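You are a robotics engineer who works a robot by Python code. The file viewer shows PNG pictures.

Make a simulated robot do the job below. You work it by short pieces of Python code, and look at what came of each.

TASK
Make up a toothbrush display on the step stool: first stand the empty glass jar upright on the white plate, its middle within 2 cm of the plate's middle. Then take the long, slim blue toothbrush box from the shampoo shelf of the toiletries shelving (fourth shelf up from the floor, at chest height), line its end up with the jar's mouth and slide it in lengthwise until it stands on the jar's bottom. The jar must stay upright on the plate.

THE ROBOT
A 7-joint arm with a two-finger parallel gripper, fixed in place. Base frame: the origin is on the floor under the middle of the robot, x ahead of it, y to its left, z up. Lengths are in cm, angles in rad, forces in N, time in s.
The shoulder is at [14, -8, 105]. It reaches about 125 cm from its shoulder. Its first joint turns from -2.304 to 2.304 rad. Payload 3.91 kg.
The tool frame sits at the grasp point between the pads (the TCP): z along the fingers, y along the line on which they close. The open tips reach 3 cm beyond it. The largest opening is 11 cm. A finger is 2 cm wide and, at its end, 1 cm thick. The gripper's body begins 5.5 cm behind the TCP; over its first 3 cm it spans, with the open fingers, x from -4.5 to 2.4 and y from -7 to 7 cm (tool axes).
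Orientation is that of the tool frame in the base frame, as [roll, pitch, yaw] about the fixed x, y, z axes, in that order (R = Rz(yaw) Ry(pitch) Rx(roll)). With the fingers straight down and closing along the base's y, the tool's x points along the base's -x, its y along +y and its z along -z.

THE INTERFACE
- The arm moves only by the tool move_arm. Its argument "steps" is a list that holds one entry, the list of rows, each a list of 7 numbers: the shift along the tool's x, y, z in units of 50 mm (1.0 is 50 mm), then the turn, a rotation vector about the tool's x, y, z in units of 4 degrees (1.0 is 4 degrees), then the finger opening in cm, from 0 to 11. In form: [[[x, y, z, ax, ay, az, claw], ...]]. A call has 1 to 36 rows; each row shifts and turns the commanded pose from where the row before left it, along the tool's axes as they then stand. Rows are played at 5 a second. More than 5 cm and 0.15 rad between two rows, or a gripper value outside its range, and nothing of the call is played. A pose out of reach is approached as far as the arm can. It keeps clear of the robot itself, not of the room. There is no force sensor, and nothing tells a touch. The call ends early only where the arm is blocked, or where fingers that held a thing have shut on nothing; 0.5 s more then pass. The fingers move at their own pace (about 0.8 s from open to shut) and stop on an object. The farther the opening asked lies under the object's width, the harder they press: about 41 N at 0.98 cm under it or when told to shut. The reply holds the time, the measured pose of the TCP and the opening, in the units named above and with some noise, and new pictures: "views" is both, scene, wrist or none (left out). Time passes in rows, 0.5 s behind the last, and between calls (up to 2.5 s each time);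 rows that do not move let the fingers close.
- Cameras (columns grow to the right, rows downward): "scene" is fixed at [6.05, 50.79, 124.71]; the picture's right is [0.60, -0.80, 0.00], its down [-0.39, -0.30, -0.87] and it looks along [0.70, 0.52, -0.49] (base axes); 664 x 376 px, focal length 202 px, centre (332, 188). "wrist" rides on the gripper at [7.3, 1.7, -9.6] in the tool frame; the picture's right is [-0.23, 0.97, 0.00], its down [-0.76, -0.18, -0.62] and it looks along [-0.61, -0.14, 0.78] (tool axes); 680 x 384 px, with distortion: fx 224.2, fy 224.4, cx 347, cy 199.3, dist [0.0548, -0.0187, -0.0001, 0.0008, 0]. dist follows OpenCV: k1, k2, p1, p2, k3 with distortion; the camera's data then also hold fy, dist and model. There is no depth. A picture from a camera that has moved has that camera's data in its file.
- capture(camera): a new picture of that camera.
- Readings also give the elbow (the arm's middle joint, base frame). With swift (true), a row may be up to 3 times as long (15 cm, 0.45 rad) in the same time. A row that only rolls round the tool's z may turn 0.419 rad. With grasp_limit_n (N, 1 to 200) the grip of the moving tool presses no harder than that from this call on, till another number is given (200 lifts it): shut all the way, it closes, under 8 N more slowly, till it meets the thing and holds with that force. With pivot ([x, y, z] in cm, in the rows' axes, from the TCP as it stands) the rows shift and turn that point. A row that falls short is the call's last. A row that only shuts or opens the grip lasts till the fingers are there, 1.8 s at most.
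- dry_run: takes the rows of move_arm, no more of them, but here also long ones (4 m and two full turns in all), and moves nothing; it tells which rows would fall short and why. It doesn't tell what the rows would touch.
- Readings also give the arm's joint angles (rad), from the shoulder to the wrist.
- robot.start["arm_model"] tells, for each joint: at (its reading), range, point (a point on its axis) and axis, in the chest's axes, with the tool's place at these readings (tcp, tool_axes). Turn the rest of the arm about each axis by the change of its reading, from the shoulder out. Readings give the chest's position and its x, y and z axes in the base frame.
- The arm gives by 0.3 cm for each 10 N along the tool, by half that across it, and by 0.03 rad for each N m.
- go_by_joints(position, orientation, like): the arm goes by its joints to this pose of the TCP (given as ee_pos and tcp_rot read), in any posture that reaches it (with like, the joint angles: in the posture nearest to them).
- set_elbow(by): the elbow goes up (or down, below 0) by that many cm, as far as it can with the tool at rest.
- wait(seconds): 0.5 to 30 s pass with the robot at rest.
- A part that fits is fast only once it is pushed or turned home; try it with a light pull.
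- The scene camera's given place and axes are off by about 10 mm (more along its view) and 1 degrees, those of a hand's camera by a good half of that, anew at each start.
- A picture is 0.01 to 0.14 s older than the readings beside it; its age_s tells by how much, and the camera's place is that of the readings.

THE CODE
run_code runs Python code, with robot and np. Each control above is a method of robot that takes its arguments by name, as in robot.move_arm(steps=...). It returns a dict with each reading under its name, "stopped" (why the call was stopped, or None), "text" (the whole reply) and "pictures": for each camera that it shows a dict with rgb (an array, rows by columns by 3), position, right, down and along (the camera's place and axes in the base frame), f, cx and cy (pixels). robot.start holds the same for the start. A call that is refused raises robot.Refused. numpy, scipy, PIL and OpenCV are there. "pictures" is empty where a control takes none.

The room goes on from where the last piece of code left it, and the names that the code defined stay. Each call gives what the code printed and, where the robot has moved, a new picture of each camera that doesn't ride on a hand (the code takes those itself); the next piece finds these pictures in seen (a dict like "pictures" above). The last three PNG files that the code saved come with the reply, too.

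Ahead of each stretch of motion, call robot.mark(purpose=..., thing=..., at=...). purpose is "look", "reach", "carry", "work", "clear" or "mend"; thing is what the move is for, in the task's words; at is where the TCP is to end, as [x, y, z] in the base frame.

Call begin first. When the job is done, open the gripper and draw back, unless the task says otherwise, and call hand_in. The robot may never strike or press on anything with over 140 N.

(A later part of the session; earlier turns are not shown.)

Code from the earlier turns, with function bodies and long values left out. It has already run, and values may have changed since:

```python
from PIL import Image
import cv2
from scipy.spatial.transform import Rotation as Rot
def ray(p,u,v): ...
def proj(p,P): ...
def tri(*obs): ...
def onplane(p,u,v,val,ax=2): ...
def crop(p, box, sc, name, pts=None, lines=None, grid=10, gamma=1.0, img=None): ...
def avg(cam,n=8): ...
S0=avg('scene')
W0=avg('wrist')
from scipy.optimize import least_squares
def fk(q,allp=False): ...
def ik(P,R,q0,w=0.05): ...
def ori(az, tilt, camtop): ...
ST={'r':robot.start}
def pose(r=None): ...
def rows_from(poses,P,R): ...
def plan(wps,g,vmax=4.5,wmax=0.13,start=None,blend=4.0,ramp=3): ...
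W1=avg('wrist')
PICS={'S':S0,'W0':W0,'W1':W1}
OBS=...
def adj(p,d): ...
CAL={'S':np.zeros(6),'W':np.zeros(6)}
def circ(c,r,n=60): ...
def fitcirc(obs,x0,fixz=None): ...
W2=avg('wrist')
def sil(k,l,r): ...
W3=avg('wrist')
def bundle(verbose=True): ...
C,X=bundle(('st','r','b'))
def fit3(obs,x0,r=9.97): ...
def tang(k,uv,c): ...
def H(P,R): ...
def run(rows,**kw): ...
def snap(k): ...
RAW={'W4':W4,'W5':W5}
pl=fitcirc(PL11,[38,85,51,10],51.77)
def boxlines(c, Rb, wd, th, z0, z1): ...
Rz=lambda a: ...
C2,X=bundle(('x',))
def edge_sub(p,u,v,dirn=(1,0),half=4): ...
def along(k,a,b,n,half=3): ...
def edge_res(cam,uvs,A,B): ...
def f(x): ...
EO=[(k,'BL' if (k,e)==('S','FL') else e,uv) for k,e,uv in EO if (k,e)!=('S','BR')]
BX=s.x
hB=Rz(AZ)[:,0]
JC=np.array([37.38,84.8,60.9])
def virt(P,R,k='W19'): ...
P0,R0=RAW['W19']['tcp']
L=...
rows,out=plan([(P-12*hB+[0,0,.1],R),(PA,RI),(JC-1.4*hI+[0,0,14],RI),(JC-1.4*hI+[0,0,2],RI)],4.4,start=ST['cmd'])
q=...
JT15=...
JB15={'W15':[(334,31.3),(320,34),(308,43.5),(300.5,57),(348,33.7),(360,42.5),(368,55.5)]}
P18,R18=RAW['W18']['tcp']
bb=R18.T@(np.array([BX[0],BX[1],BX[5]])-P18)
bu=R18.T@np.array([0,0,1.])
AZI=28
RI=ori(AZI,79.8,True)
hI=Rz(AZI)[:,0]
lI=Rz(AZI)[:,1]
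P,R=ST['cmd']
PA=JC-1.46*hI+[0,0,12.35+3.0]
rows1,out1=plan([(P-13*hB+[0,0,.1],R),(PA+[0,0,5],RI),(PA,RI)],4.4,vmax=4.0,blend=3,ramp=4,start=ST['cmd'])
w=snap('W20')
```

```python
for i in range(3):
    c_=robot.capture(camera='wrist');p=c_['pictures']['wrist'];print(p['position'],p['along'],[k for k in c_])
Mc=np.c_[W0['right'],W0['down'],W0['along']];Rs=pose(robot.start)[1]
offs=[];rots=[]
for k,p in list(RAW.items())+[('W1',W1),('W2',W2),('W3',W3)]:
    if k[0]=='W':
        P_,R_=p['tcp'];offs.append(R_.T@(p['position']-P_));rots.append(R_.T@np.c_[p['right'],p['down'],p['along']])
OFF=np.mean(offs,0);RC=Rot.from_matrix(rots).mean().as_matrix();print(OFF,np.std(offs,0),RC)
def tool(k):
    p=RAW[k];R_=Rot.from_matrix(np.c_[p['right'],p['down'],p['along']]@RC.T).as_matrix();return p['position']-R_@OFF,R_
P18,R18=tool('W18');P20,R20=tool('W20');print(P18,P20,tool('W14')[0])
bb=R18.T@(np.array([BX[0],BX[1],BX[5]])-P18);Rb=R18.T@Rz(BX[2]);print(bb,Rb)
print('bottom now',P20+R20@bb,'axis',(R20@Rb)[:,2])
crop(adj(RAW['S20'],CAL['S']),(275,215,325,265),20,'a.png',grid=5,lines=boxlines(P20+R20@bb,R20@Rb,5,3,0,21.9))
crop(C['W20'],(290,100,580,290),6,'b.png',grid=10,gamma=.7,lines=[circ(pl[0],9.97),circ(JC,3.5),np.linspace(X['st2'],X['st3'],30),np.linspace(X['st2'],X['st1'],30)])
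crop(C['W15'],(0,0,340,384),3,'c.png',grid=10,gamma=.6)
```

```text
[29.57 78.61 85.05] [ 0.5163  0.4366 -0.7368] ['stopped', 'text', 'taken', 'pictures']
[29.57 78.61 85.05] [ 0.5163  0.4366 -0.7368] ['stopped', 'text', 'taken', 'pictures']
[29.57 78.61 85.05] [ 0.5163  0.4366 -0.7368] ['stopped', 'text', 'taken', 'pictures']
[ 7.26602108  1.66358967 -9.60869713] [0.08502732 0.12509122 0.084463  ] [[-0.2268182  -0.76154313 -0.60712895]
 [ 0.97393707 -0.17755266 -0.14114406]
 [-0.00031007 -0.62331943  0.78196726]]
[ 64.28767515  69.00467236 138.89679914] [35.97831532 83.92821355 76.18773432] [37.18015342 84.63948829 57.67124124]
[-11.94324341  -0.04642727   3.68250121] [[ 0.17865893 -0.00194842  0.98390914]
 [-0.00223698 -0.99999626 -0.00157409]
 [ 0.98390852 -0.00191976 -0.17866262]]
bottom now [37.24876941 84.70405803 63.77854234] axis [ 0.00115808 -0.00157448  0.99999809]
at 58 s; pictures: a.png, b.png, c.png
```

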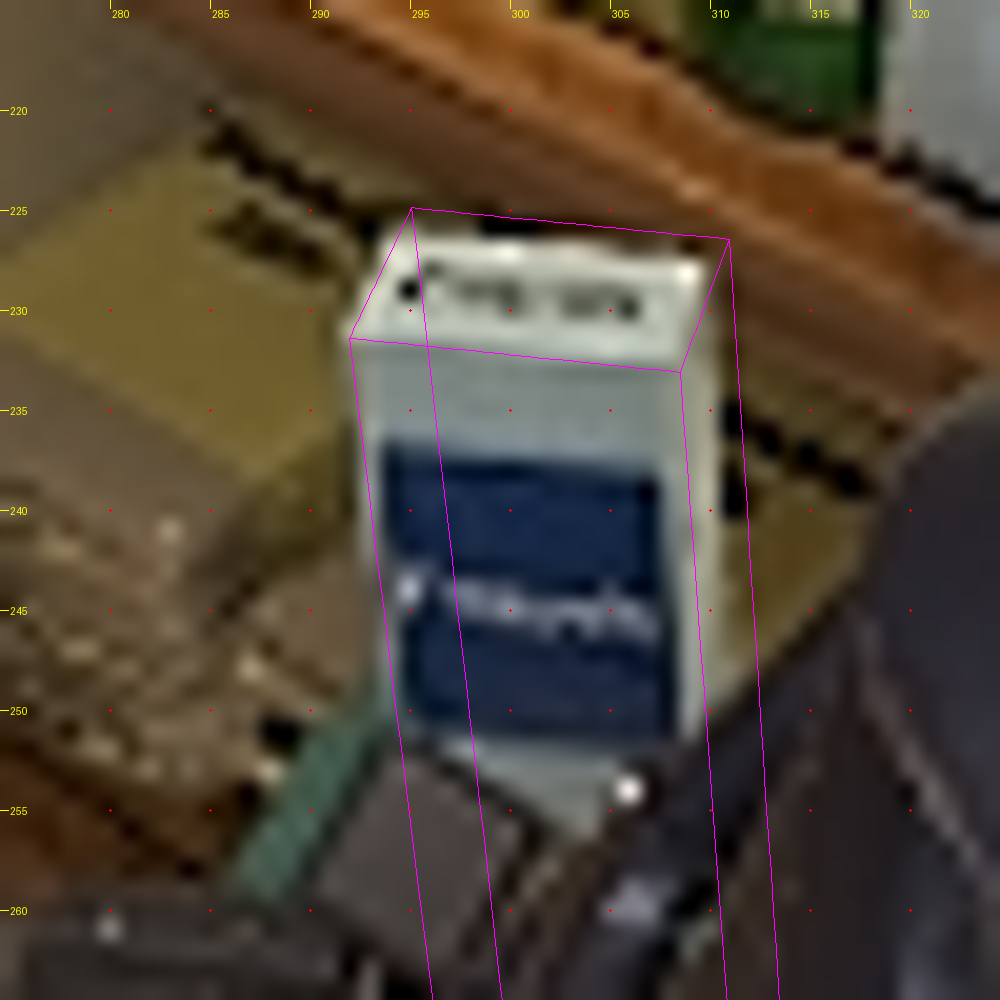

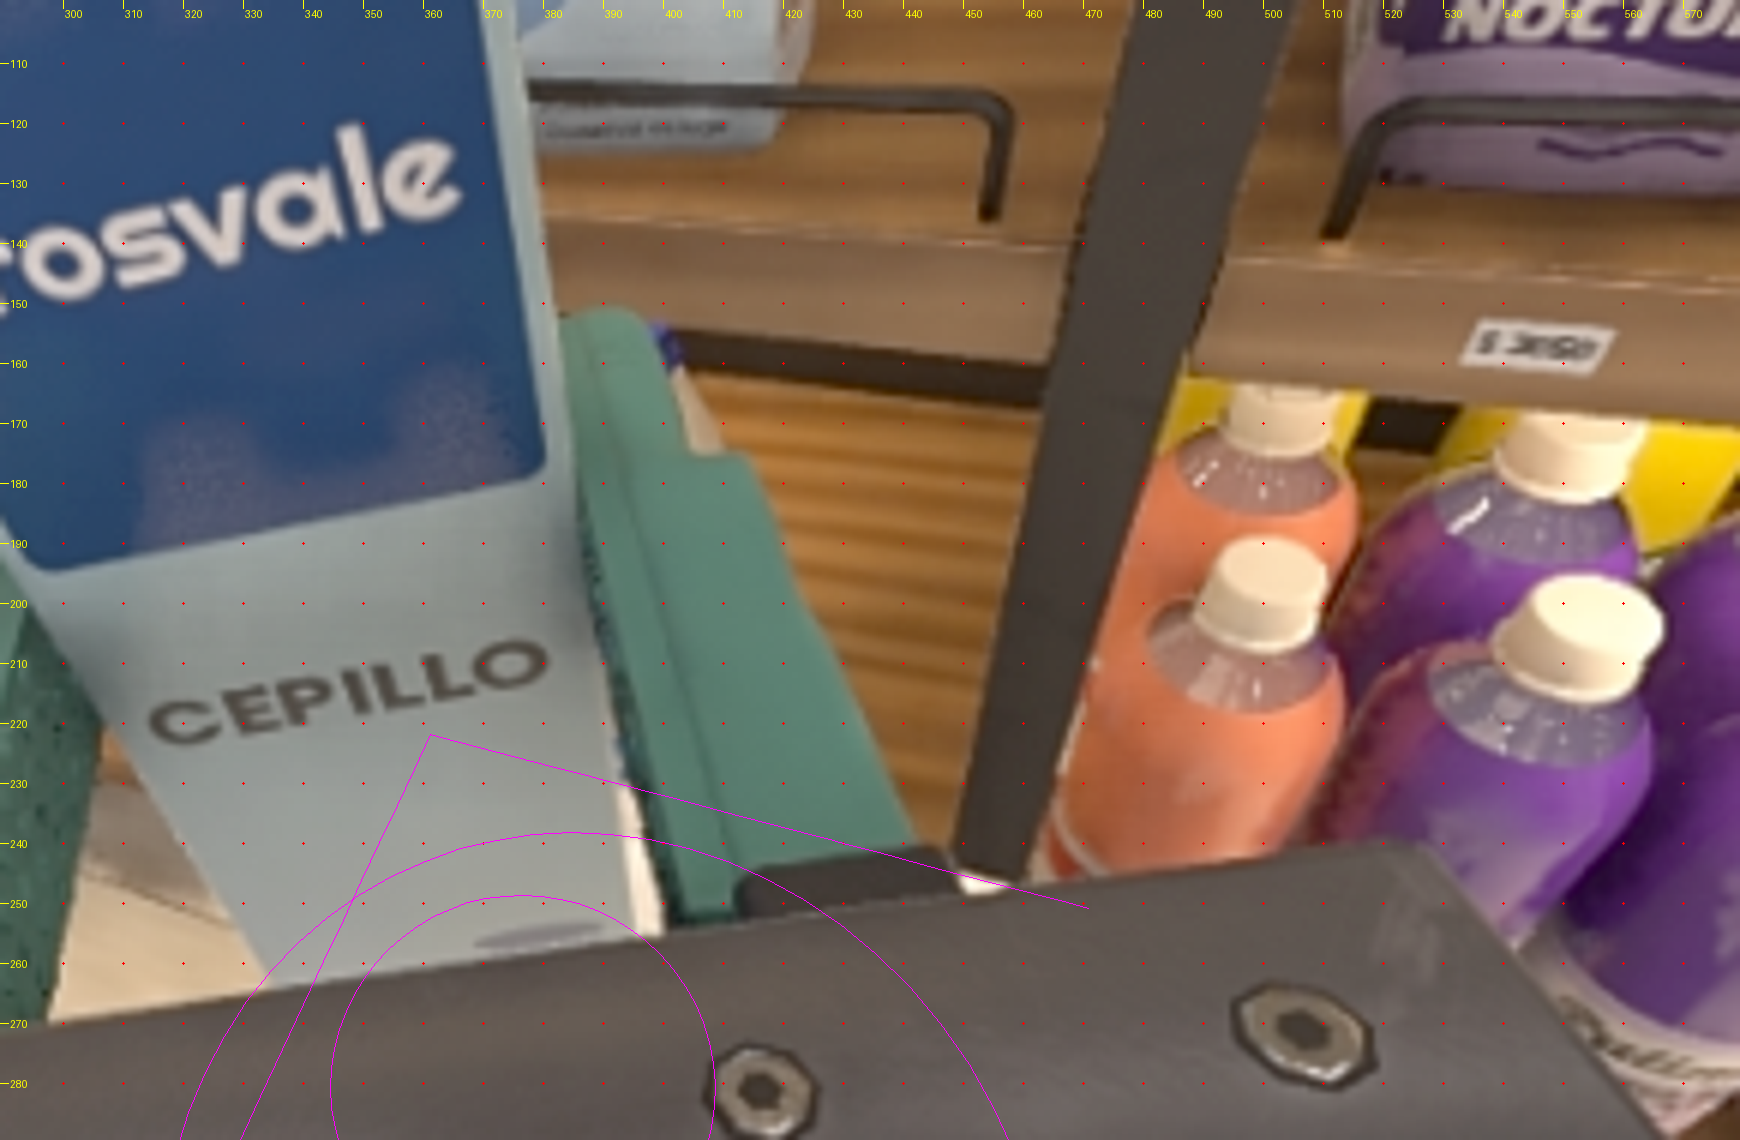

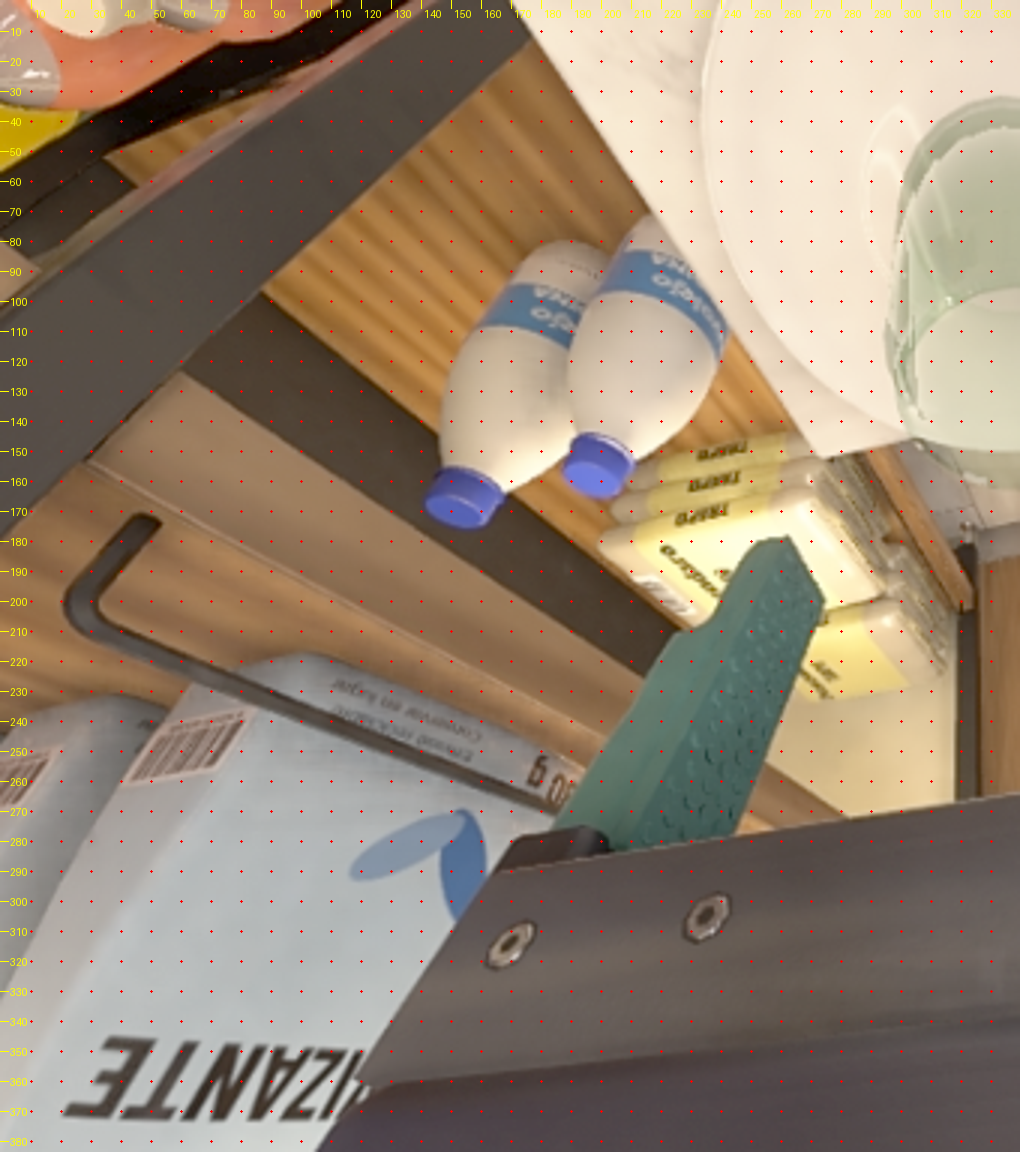

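```python
PICS['W20']=RAW['W20']
OBS['ya']={'W1':(78.5,111.5),'W15':(49,172.5),'W20':(454.3,135.7)}
OBS['yb']={'W1':(36,77),'W20':(511.7,138.7)}
OBS['yc']={'W1':(70.5,120),'W15':(27,201),'W20':(455,117.5)}
del OBS['yc']
OBS['t20']['W20']=(545.7,157.2);OBS['oc']['W20']=(499.5,198.5)
OBS['bc']['W15']=(198.7,154.5)
C2,X=bundle(('y','t20','oc','bc','st'));C.update(C2)
for k in ('W15','W20'):
    a=adj(RAW[k],CAL['W']);print(k,C[k]['position']-a['position'],np.degrees(np.cross(a['along'],C[k]['along'])))
print(fitcirc(JT15,[37,85,61,3.5],60.9),fitcirc(JB15,[37,85,51,4],50.9))
# box pose in the hand from its edges in W20
w=C['W20']
EL=along('W19',(170,3),(283,183),12,5)+along('W20',(311,228),(332,259),4,4);ER=along('W19',(362.5,3),(381,148),12,5)+along('W20',(392,232),(395,252),3,2)
print(np.round(EL,1).tolist(),np.round(ER,1).tolist())
for wd in (4.85,4.95,5.0):
    def f2(x):
        c=np.array([x[0],x[1],63.8]);Rb_=Rot.from_rotvec([x[2],x[3],0]).as_matrix()@Rz(27.9)
        K=lambda b,z:c+Rb_@np.array([-1.42,b*wd/2,z])
        return edge_res(w,EL,K(1,0),K(1,20))+edge_res(w,ER,K(-1,0),K(-1,20))
    s=least_squares(f2,[37,85,0,0],loss='soft_l1');print(wd,s.x.round(3),np.abs(s.fun).max().round(1))
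```

```text
S [ 0.53 -0.16 -1.78  0.38  0.2   0.22] [0.17 0.22 0.13 0.14 0.14 0.1 ] 
W [ 0.13 -0.58 -0.25 -0.69  0.1   0.13] [0.06 0.05 0.11 0.08 0.08 0.1 ] 33.343032023926504
st1 [49.99 75.2  49.76] [0.24 0.13 0.25] {'S': 0.2, 'W0': 0.8, 'W1': 0.3}
st2 [49.95 93.94 49.77] [0.17 0.15 0.18] {'S': 0.7, 'W1': 0.0, 'W2': 0.1, 'W15': 0.1}
st3 [10.31 93.8  49.76] [0.13 0.19 0.25] {'S': 0.3, 'W0': 0.3, 'W1': 0.6}
oc [65.93 71.62 44.72] [0.51 0.11 0.58] {'S': 0.6, 'W0': 1.0, 'W1': 0.1, 'W20': 0.1}
bc [66.71 95.84 43.29] [0.33 0.2  0.29] {'S': 0.2, 'W1': 0.3, 'W2': 0.3, 'W15': 0.1}
t20 [59.99 69.98 60.83] [0.24 0.1  0.23] {'S': 0.4, 'W0': 0.4, 'W1': 0.3, 'W20': 0.2}
st4 [20.7  90.77 49.77] [0.12 0.17 0.25] {'W1': 0.2, 'W2': 0.1}
st5 [23.8  92.04 49.81] [0.13 0.17 0.22] {'W1': 0.2, 'W2': 0.2, 'W3': 0.2}
ya [61.25 81.07 62.45] [0.44 0.14 0.29] {'W1': 0.4, 'W15': 0.0, 'W20': 0.3}
yb [60.99 74.07 62.61] [0.43 0.1  0.34] {'W1': 0.2, 'W20': 0.1}
W15 [0.005604   0.00323982 0.00805864] [ 0.01257325 -0.00295641 -0.0009409 ]
W20 [-0.00098965  0.02795532 -0.00365693] [0.02802761 0.00826594 0.02392007]
(array([37.42, 84.86, 60.9 ,  3.54]), np.float64(0.05)) (array([37.36, 84.64, 50.9 ,  3.96]), np.float64(0.02))
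[[167.5, 3.0], [178.0, 19.4], [189.0, 35.7], [199.0, 52.1], [209.7, 68.5], [221.8, 84.8], [232.4, 101.2], [245.3, 117.5], [256.3, 133.9], [267.2, 150.3], [277.4, 166.6], [287.5, 183.0], [311.9, 228.0], [318.5, 238.3], [324.4, 248.7], [332.1, 259.0]] [[362.7, 3.0], [364.5, 16.2], [366.5, 29.4], [367.9, 42.5], [369.5, 55.7], [371.5, 68.9], [373.0, 82.1], [374.5, 95.3], [376.5, 108.5], [376.9, 121.6], [377.9, 134.8], [379.7, 148.0], [392.5, 232.0], [393.8, 242.0], [395.4, 252.0]]
4.85 [37.308 84.844  0.011 -0.004] 2.7
4.95 [37.433 84.955  0.011 -0.004] 2.7
5.0 [37.495 85.011  0.011 -0.004] 2.7
at 58 s; pictures: none, as the robot has not moved
```

```python
EL=along('W19',(167.5,3),(209.7,68.5),6,3)+[edge_sub(C['W19'],167.5+(v-3)*.6435,v,half=2) for v in (85,100,115,130,145,160,175)]+along('W20',(312,228),(332,259),4,2.5)
ER=along('W19',(362.7,3),(376.5,108.5),8,2)+along('W20',(392.4,232),(395.3,252),3,1.5)
for wd in (4.85,4.9,5.0):
    s=least_squares(f2,[37,85,0,0],loss='soft_l1');print(wd,s.x.round(3),np.abs(s.fun).max().round(1))
EO[0]=('W17','FL',[edge_sub(C['W17'],*q_,half=2) for q_ in np.linspace((242.7,3),(329,196),12)])
EO[1]=('W17','FR',[edge_sub(C['W17'],*q_,half=2) for q_ in np.linspace((347.5,3),(381,200),12)])
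s=least_squares(f,BX,loss='soft_l1');print(s.x.round(2),s.fun[:24].round(1))
```

```text
4.85 [37.159 84.74   0.007  0.   ] 0.6
4.9 [37.221 84.796  0.007  0.   ] 0.6
5.0 [37.344 84.907  0.007  0.   ] 0.6
[ 65.39  69.58  24.26   4.94   2.59 126.51  21.87] [-0.1 -0.2 -0.1 -0.3 -0.3  0.2 -0.   0.1  0.  -0.  -0.1 -0.3  0.2  0.2
  0.2  0.1  0.1  0.  -0.  -0.1 -0.1 -0.3  0.1  0.2]
at 58 s; pictures: none, as the robot has not moved
```

```python
bb=R20.T@(np.array([37.18,84.72,63.8])-P20)
JM=np.array([37.4,84.82])
def bottom(k):
    a=tool(k);b=pose();return ((a[0]+a[1]@bb)+(b[0]+b[1]@bb))/2
robot.mark(purpose='work',thing='blue toothbrush box',at=[36.2,84.1,63.4])
P,R=ST['cmd']
rows=rows_from([(P+np.array([.22*a,.1*a,-z]),R,4.4) for a,z in ((.6,.6),(1,1.6),(1,2.2))],P,R)
r=run(rows);w=snap('W21');print(bottom('W21'))
print(np.abs(RAW['W21']['rgb'][100:190,300:360].astype(float)-RAW['W20']['rgb'][100:190,300:360]).mean())
```

```text
t: 58.6
ee_pos: [36.1, 84.14, 74.1]
tcp_rot: [-3.127, -1.391, 0.472]
gripper_width: 4.85
joint angles: [-1.45, 1.253, 0.11, 1.339, -2.021, 1.204, -0.548]
elbow: [19.84, 44.3, 117.8]
joints allow a turn about the tool's z of: [4.014, -2.443]
chest position: [14.09, 0.04, 104.94]
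chest axes: [[1.0, 0.0, 0.0], [0.0, 1.0, -0.0001], [0.0, 0.0001, 1.0]]
stopped None cmd [36.31 84.21 74.05] [-3.142 -1.393  0.489]
[37.39872598 84.89485035 61.71990014]
2.4217901234567902
at 59 s; pictures: scene
```

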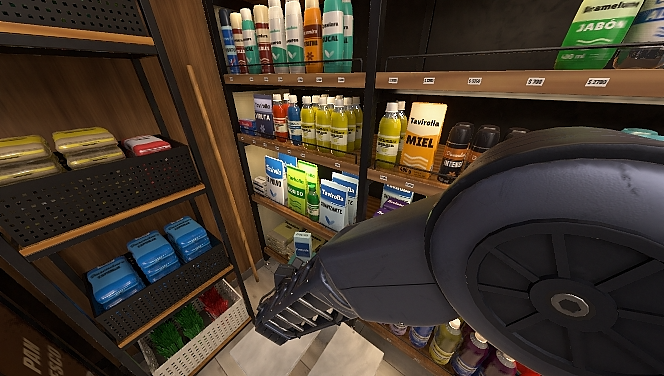

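```python
def slip(k):
    out=[]
    for (x0,y0,x1,y1) in [(280,120,360,155),(318,205,378,226)]:
        t=RAW['W20']['rgb'][y0:y1,x0:x1];a=RAW[k]['rgb'][y0-12:y1+12,x0-12:x1+12]
        m=cv2.matchTemplate(cv2.resize(a,None,fx=4,fy=4),cv2.resize(t,None,fx=4,fy=4),cv2.TM_CCOEFF_NORMED);_,v,_,l=cv2.minMaxLoc(m);out.append((l[0]/4-12,l[1]/4-12,round(v,2)))
    return out
P,R=ST['cmd']
rows=rows_from([(P+np.array([0,-.03,-z]),R,4.4) for z in (.5,1.0,1.4)],P,R)
r=run(rows);w=snap('W22');print(bottom('W22'),slip('W22'))
```

```text
t: 59.7
ee_pos: [36.03, 84.14, 72.62]
tcp_rot: [-3.125, -1.391, 0.47]
gripper_width: 4.85
joint angles: [-1.454, 1.276, 0.106, 1.323, -2.023, 1.206, -0.539]
elbow: [19.92, 44.71, 116.83]
joints allow a turn about the tool's z of: [4.014, -2.443]
chest position: [14.09, 0.04, 104.94]
chest axes: [[1.0, 0.0, 0.0], [0.0, 1.0, -0.0001], [0.0, 0.0001, 1.0]]
stopped None cmd [36.31 84.18 72.65] [-3.142 -1.393  0.489]
[37.27540407 84.85436029 60.24556782] [(0.0, 0.0, 1.0), (0.0, 0.0, 1.0)]
at 60 s; pictures: scene
```

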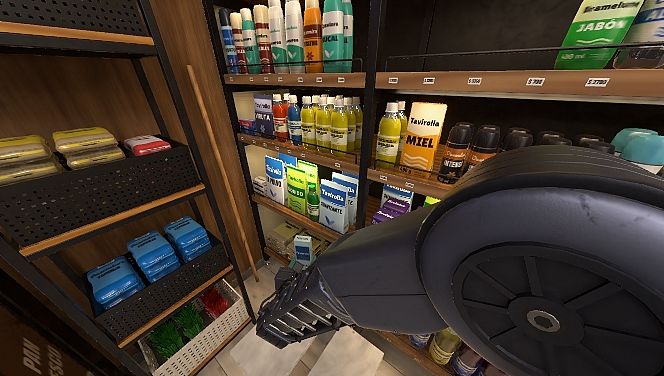

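```python
P,R=ST['cmd']
rows=rows_from([(P+np.array([.08,0,-z]),R,4.4) for z in (.5,1.2,2.1,3.1,4.1,5.1,6.1,7.0,7.8,8.4,8.8)],P,R)
r=run(rows);w=snap('W23');print(bottom('W23'),slip('W23'))
crop(w,(150,80,600,320),4,'w23.png',grid=20,gamma=.8,lines=[circ(pl[0],9.97),circ(JC,3.5)])
```

```text
t: 62.4
ee_pos: [36.16, 84.17, 63.84]
tcp_rot: [-3.125, -1.391, 0.47]
gripper_width: 4.85
joint angles: [-1.461, 1.424, 0.096, 1.197, -2.039, 1.208, -0.511]
elbow: [19.52, 45.73, 108.31]
joints allow a turn about the tool's z of: [3.84, -2.443]
chest position: [14.09, 0.04, 104.94]
chest axes: [[1.0, 0.0, 0.0], [0.0, 1.0, -0.0001], [0.0, 0.0001, 1.0]]
stopped None cmd [36.39 84.18 63.85] [-3.142 -1.393  0.489]
[37.43972459 84.96629065 51.49339398] [(0.0, 0.0, 1.0), (0.0, 0.0, 0.99)]
at 62 s; pictures: scene, w23.png
```

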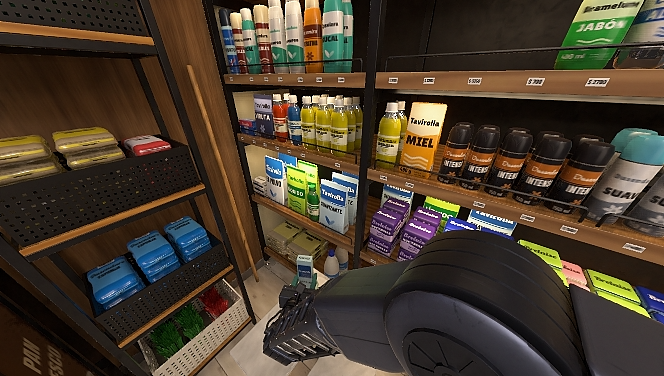

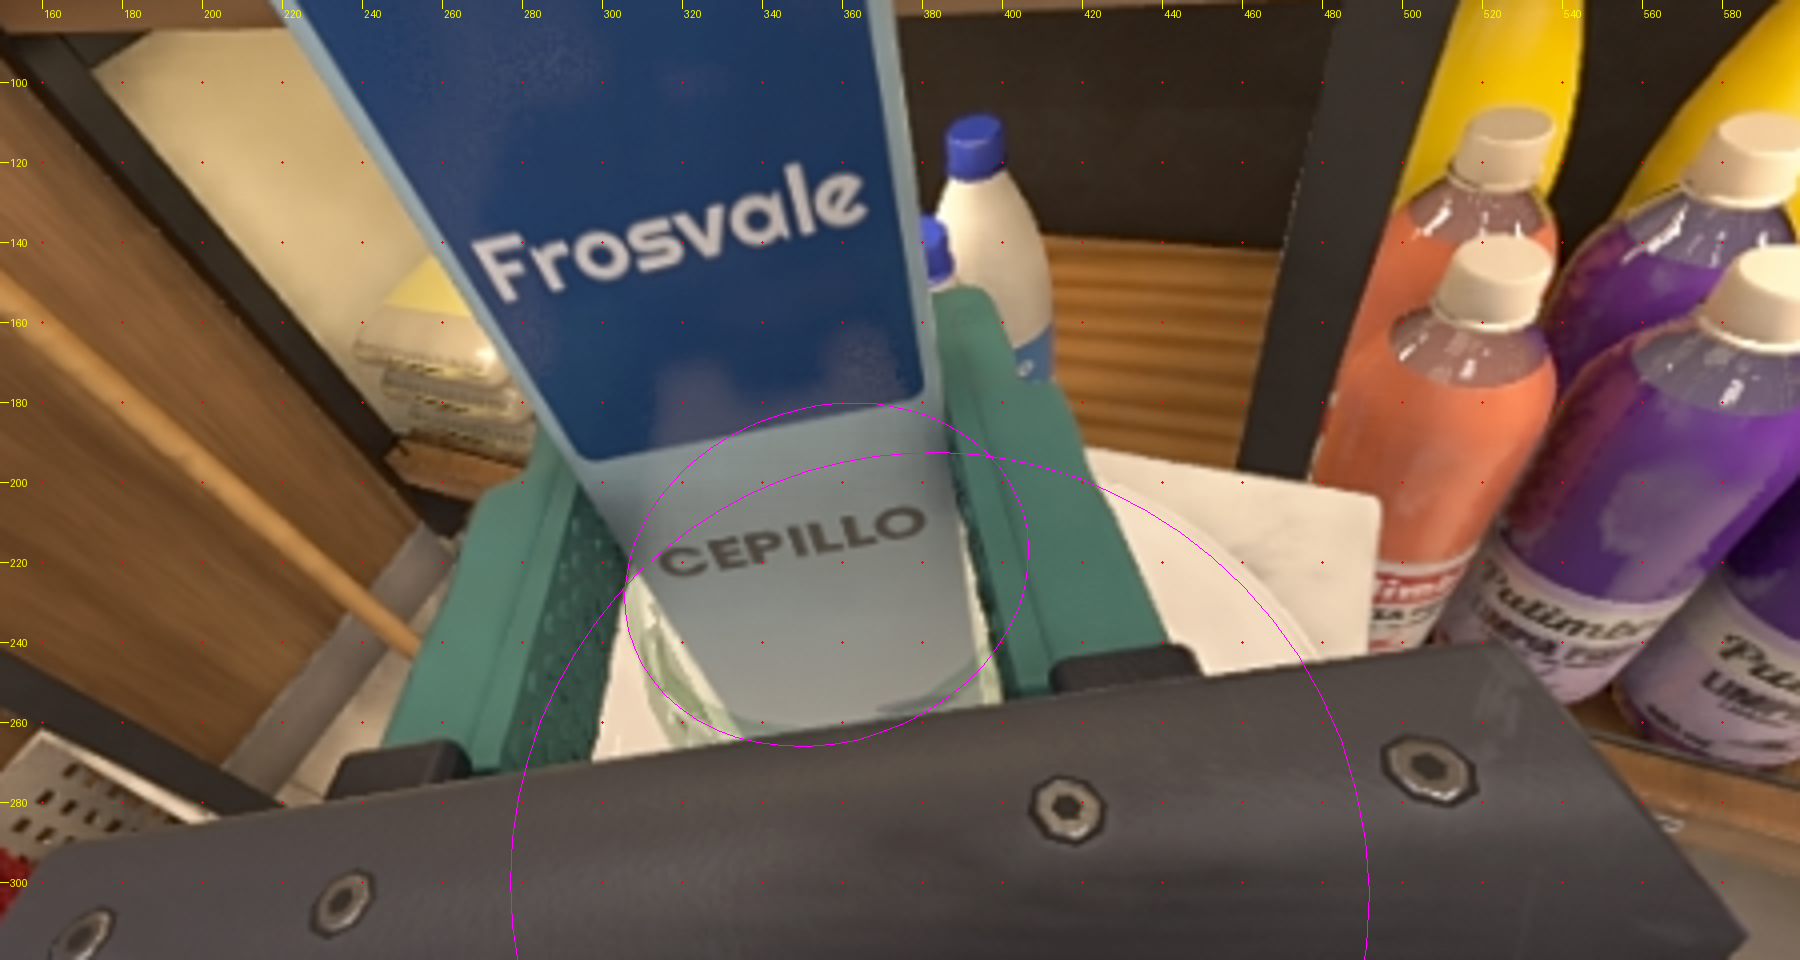

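```python
P,R=ST['cmd']
rows=rows_from([(P+np.array([0,0,-z]),R,4.4) for z in (.4,.75)],P,R)
r=run(rows);w=snap('W24');print(bottom('W24'),slip('W24'))
```

```text
t: 63.0
ee_pos: [36.16, 84.34, 63.47]
tcp_rot: [-3.138, -1.392, 0.483]
gripper_width: 4.85
joint angles: [-1.463, 1.433, 0.096, 1.189, -2.037, 1.206, -0.515]
elbow: [19.56, 45.76, 108.11]
joints allow a turn about the tool's z of: [3.84, -2.443]
chest position: [14.08, 0.02, 104.94]
chest axes: [[1.0, 0.0, 0.0], [0.0, 1.0, 0.0001], [0.0, -0.0001, 1.0]]
stopped None cmd [36.39 84.18 63.1 ] [-3.142 -1.393  0.489]
[37.43072349 85.02444807 51.09984477] [(0.0, 0.0, 1.0), (0.0, 0.0, 0.99)]
at 63 s; pictures: scene
```

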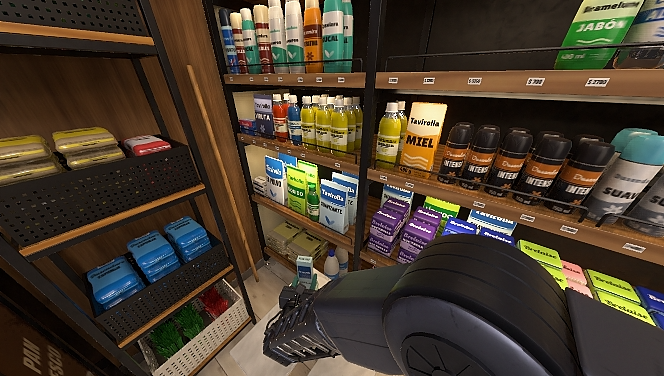

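```python
P,R=ST['cmd'];P1=P+[0,0,.3];PE=P1-15*hI+[0,0,5]
robot.mark(purpose='clear',thing='blue toothbrush box',at=PE.round(1).tolist())
rows0=rows_from([(P1,R,4.4),(P1,R,10)],P,R)
rows,out=plan([(PE,R)],10,vmax=3,ramp=3,start=(P1,R))
r=run(rows0+rows);w=snap('W25')
crop(w,(150,0,560,300),4,'w25.png',grid=0,gamma=.85)
crop(w,(150,0,560,300),4,'w25b.png',grid=20,gamma=.85,lines=[circ(pl[0],9.97),circ(JC,3.5),circ([*JC[:2],50.9],4)]+boxlines(np.array([37.43,85,0]),Rz(28),4.95,2.8,51.1,73))
S25=RAW['S25']['rgb'];d=np.abs(RAW['S20']['rgb'].astype(int)-S0['rgb']).max(2).clip(0,85)*3
Image.fromarray(np.vstack([S25,np.dstack([d]*3).astype(np.uint8)])).resize((1328,1504)).save('s25.png')
```

```text
t: 66.0
ee_pos: [23.03, 77.17, 68.59]
tcp_rot: [3.141, -1.391, 0.487]
gripper_width: 9.99
joint angles: [-1.578, 1.281, 0.155, 1.475, -1.955, 1.372, -0.422]
elbow: [12.78, 44.97, 116.18]
joints allow a turn about the tool's z of: [3.84, -2.618]
chest position: [14.09, 0.04, 104.94]
chest axes: [[1.0, 0.0, 0.0], [0.0, 1.0, -0.0001], [0.0, 0.0001, 1.0]]
stopped None cmd [23.15 77.14 68.4 ] [-3.142 -1.393  0.489]
at 66 s; pictures: scene, w25.png, w25b.png, s25.png
```

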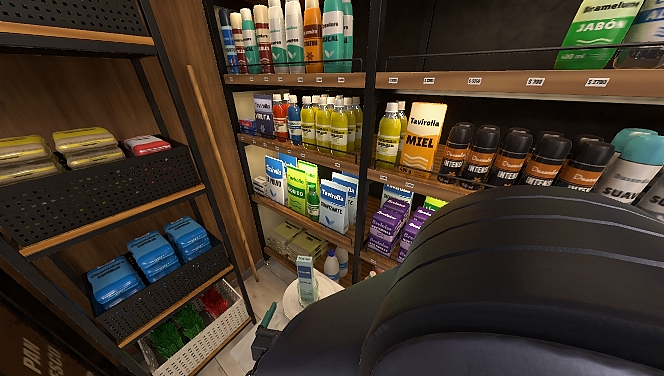

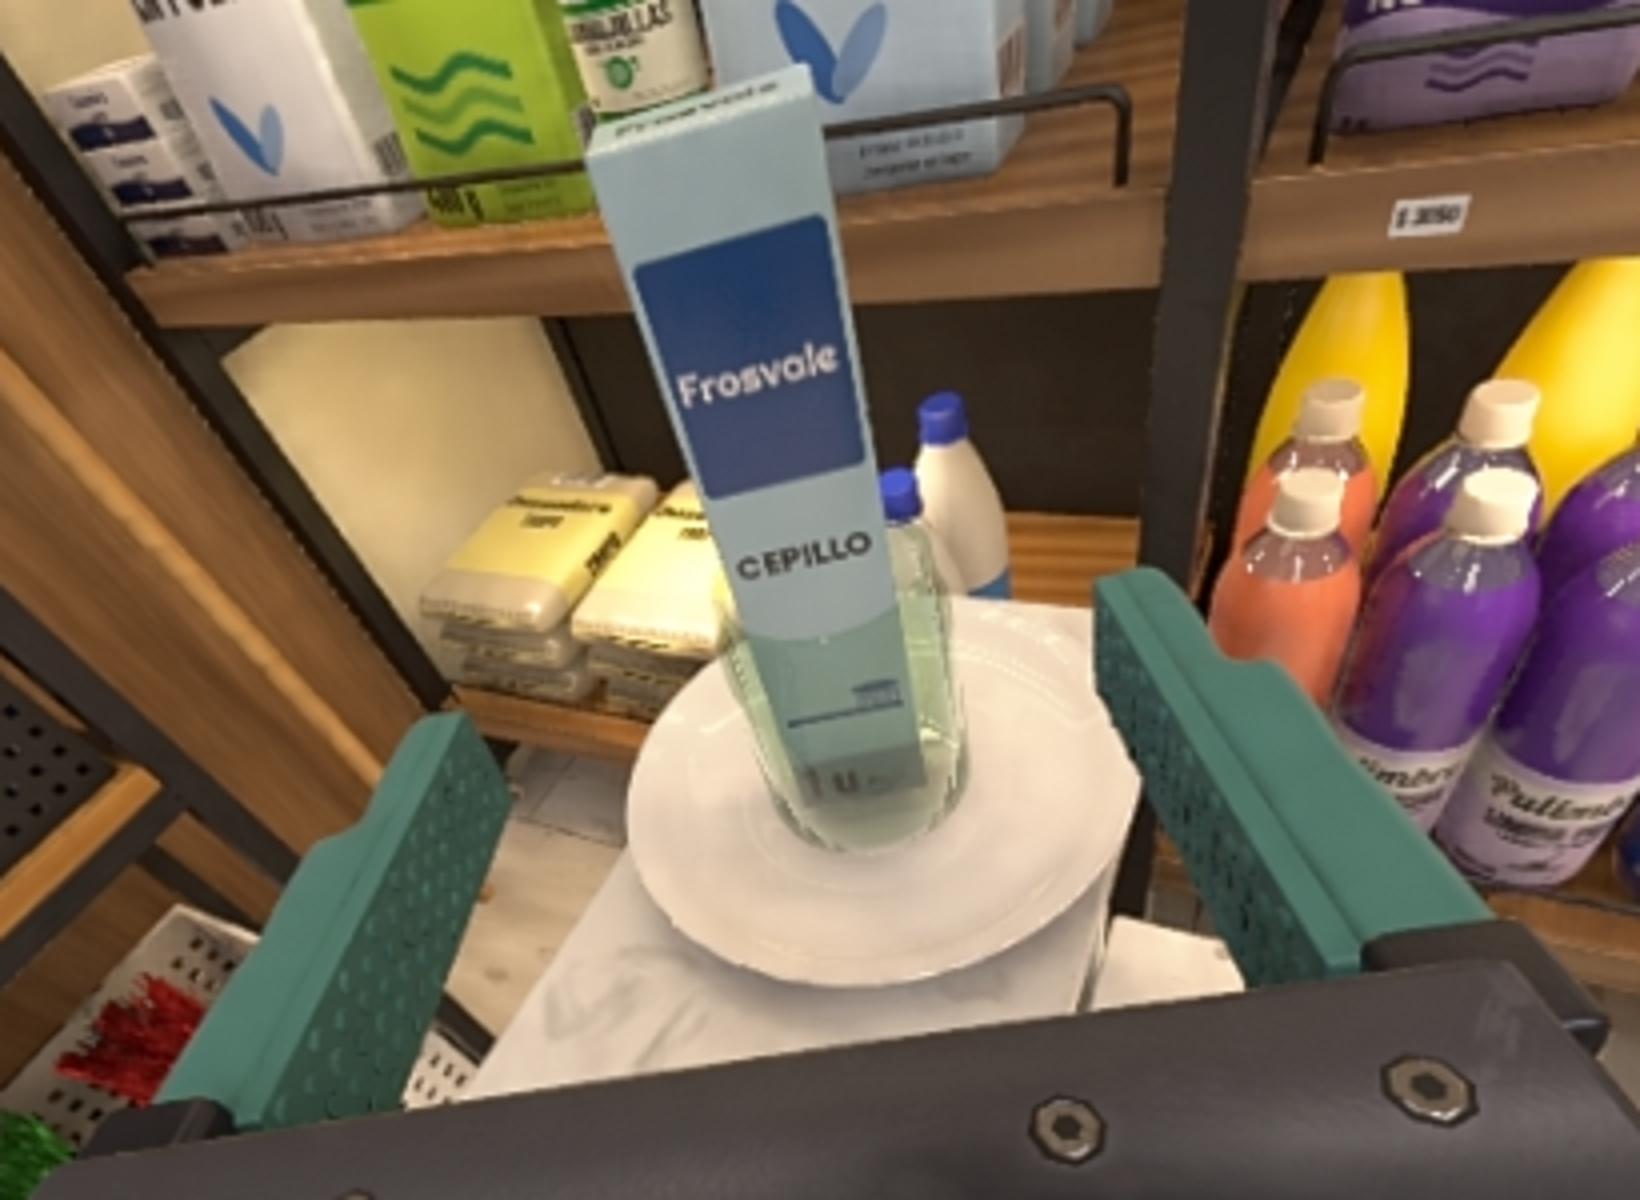

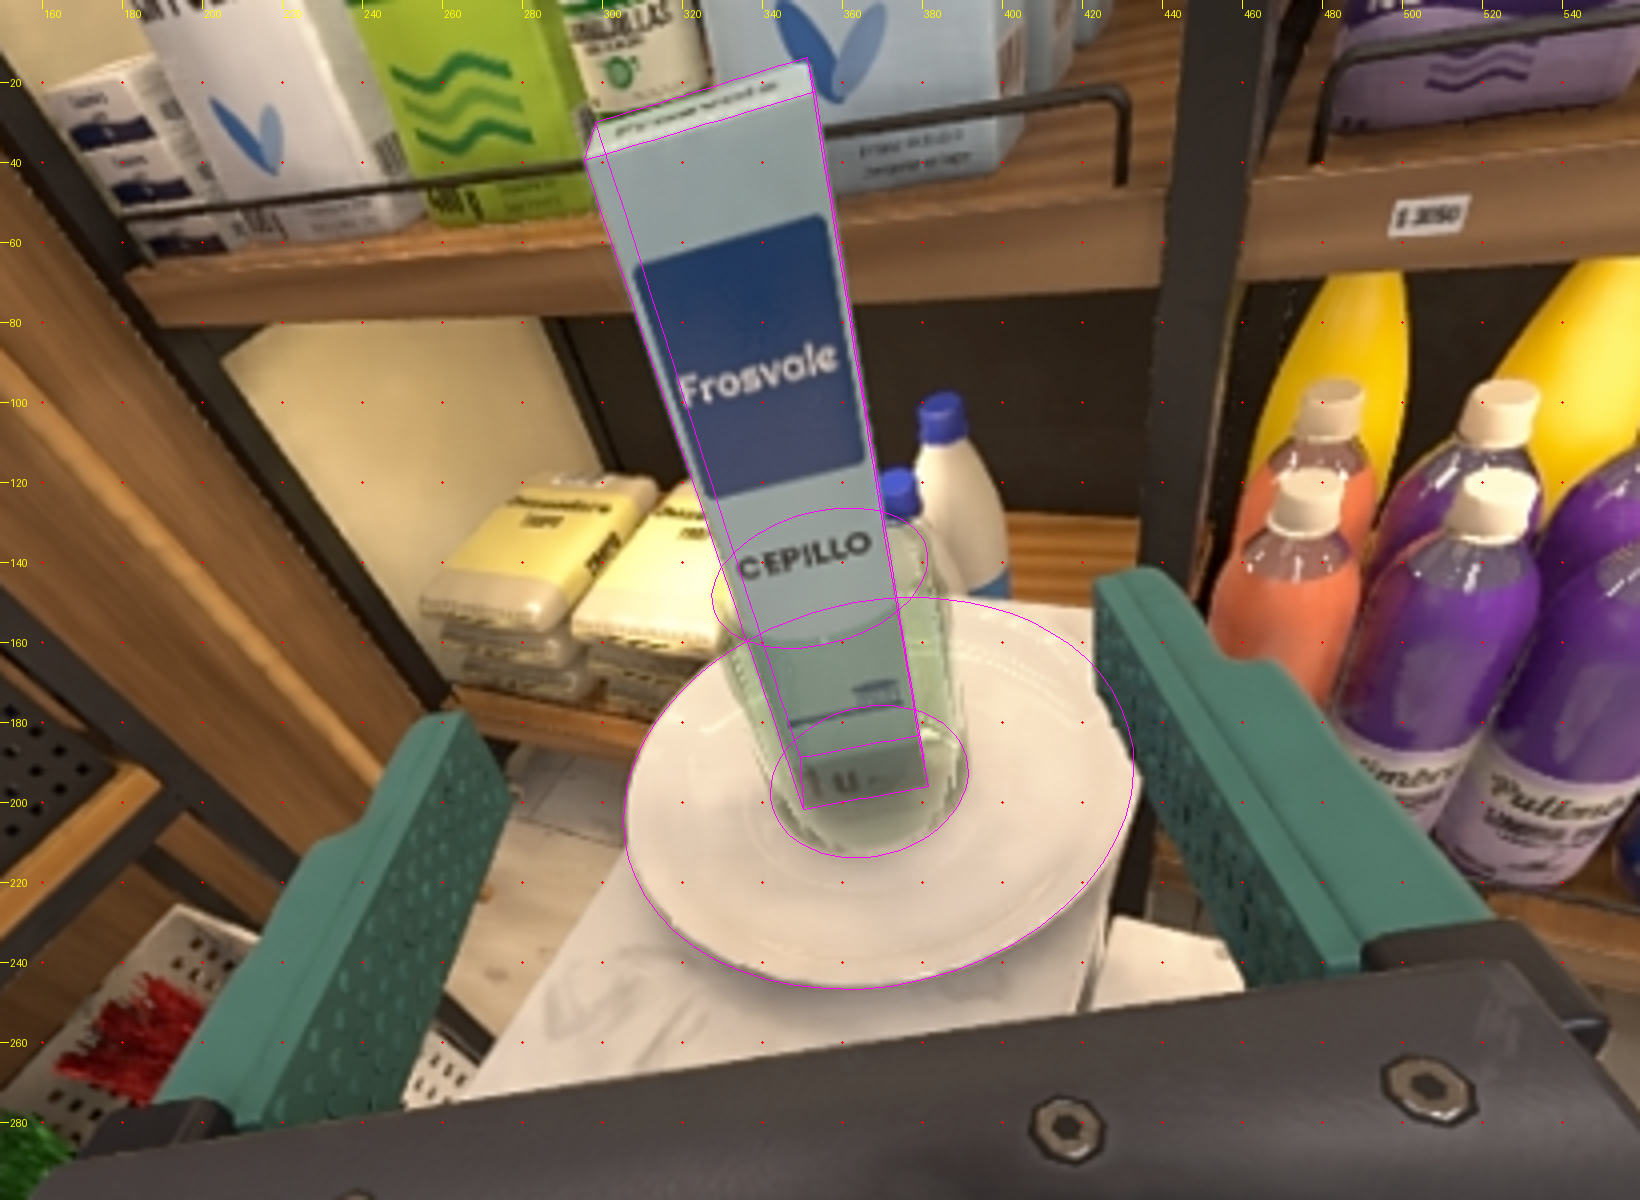

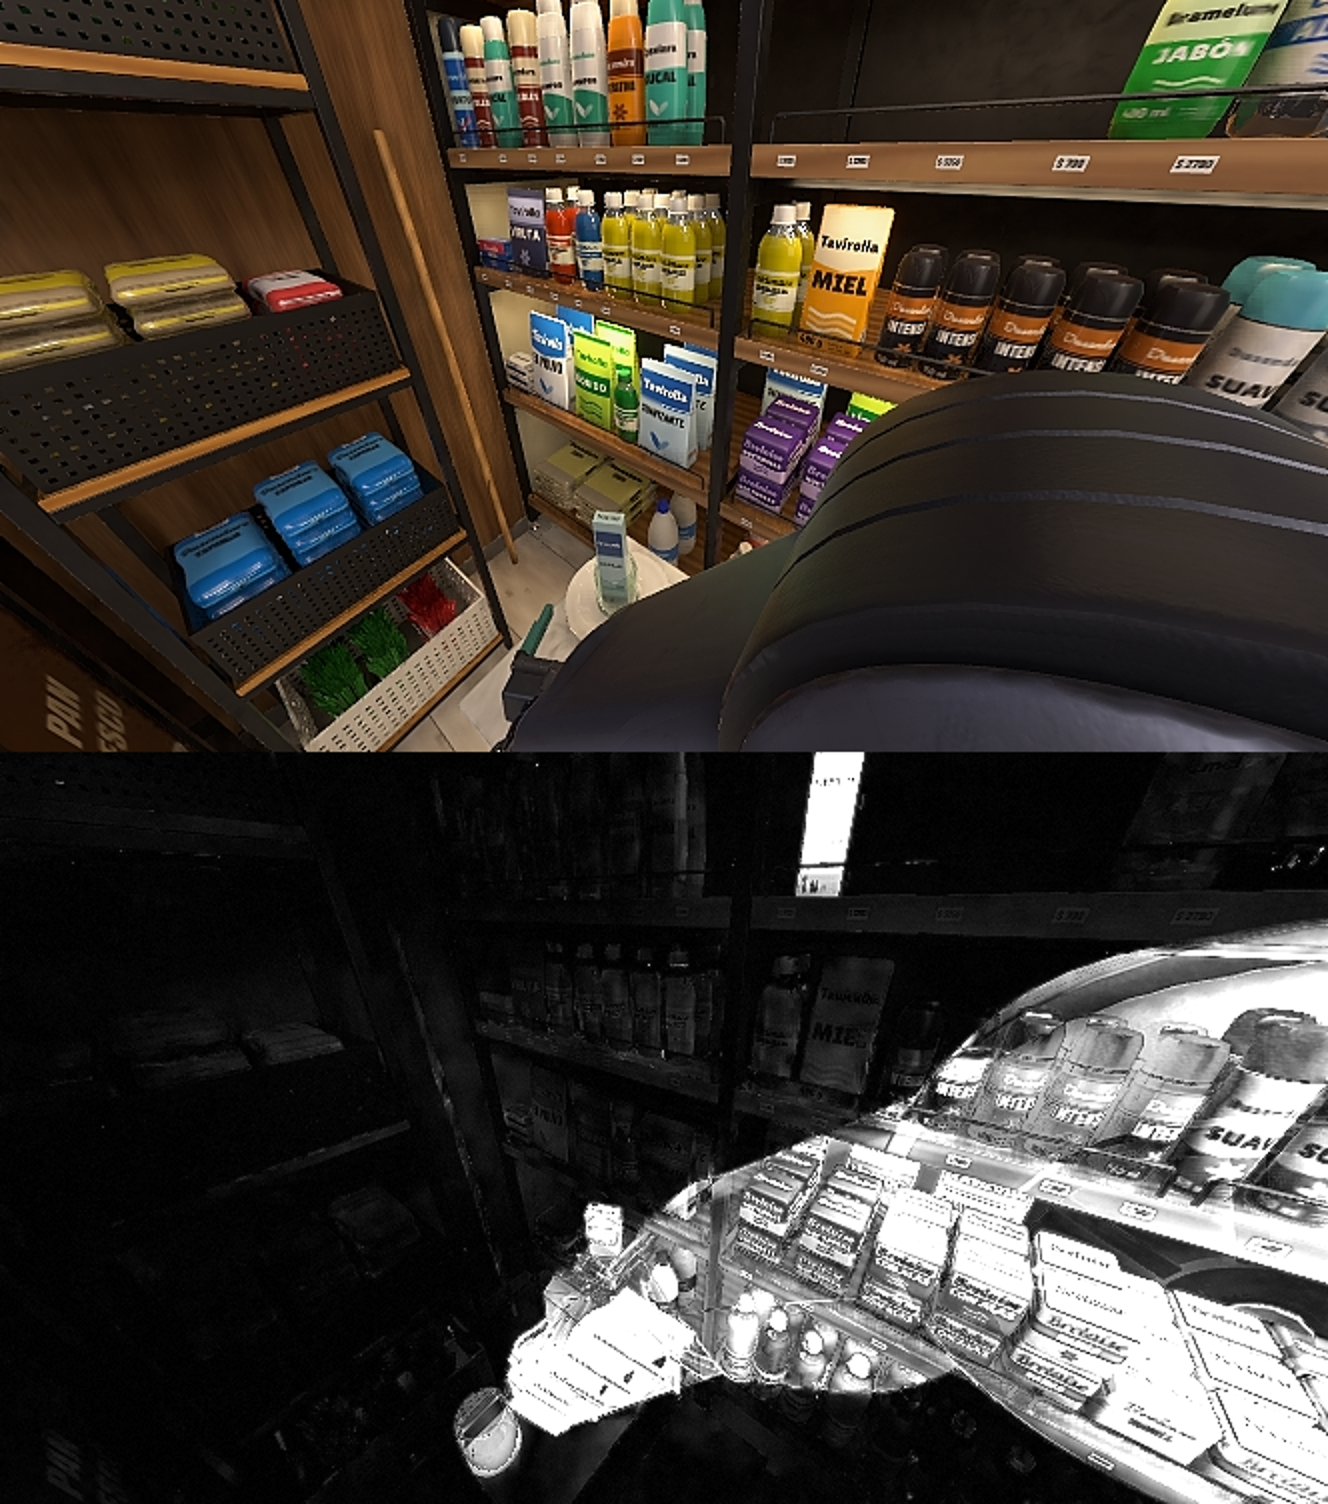

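Request:
hand_in()

```text
Handed in.
```

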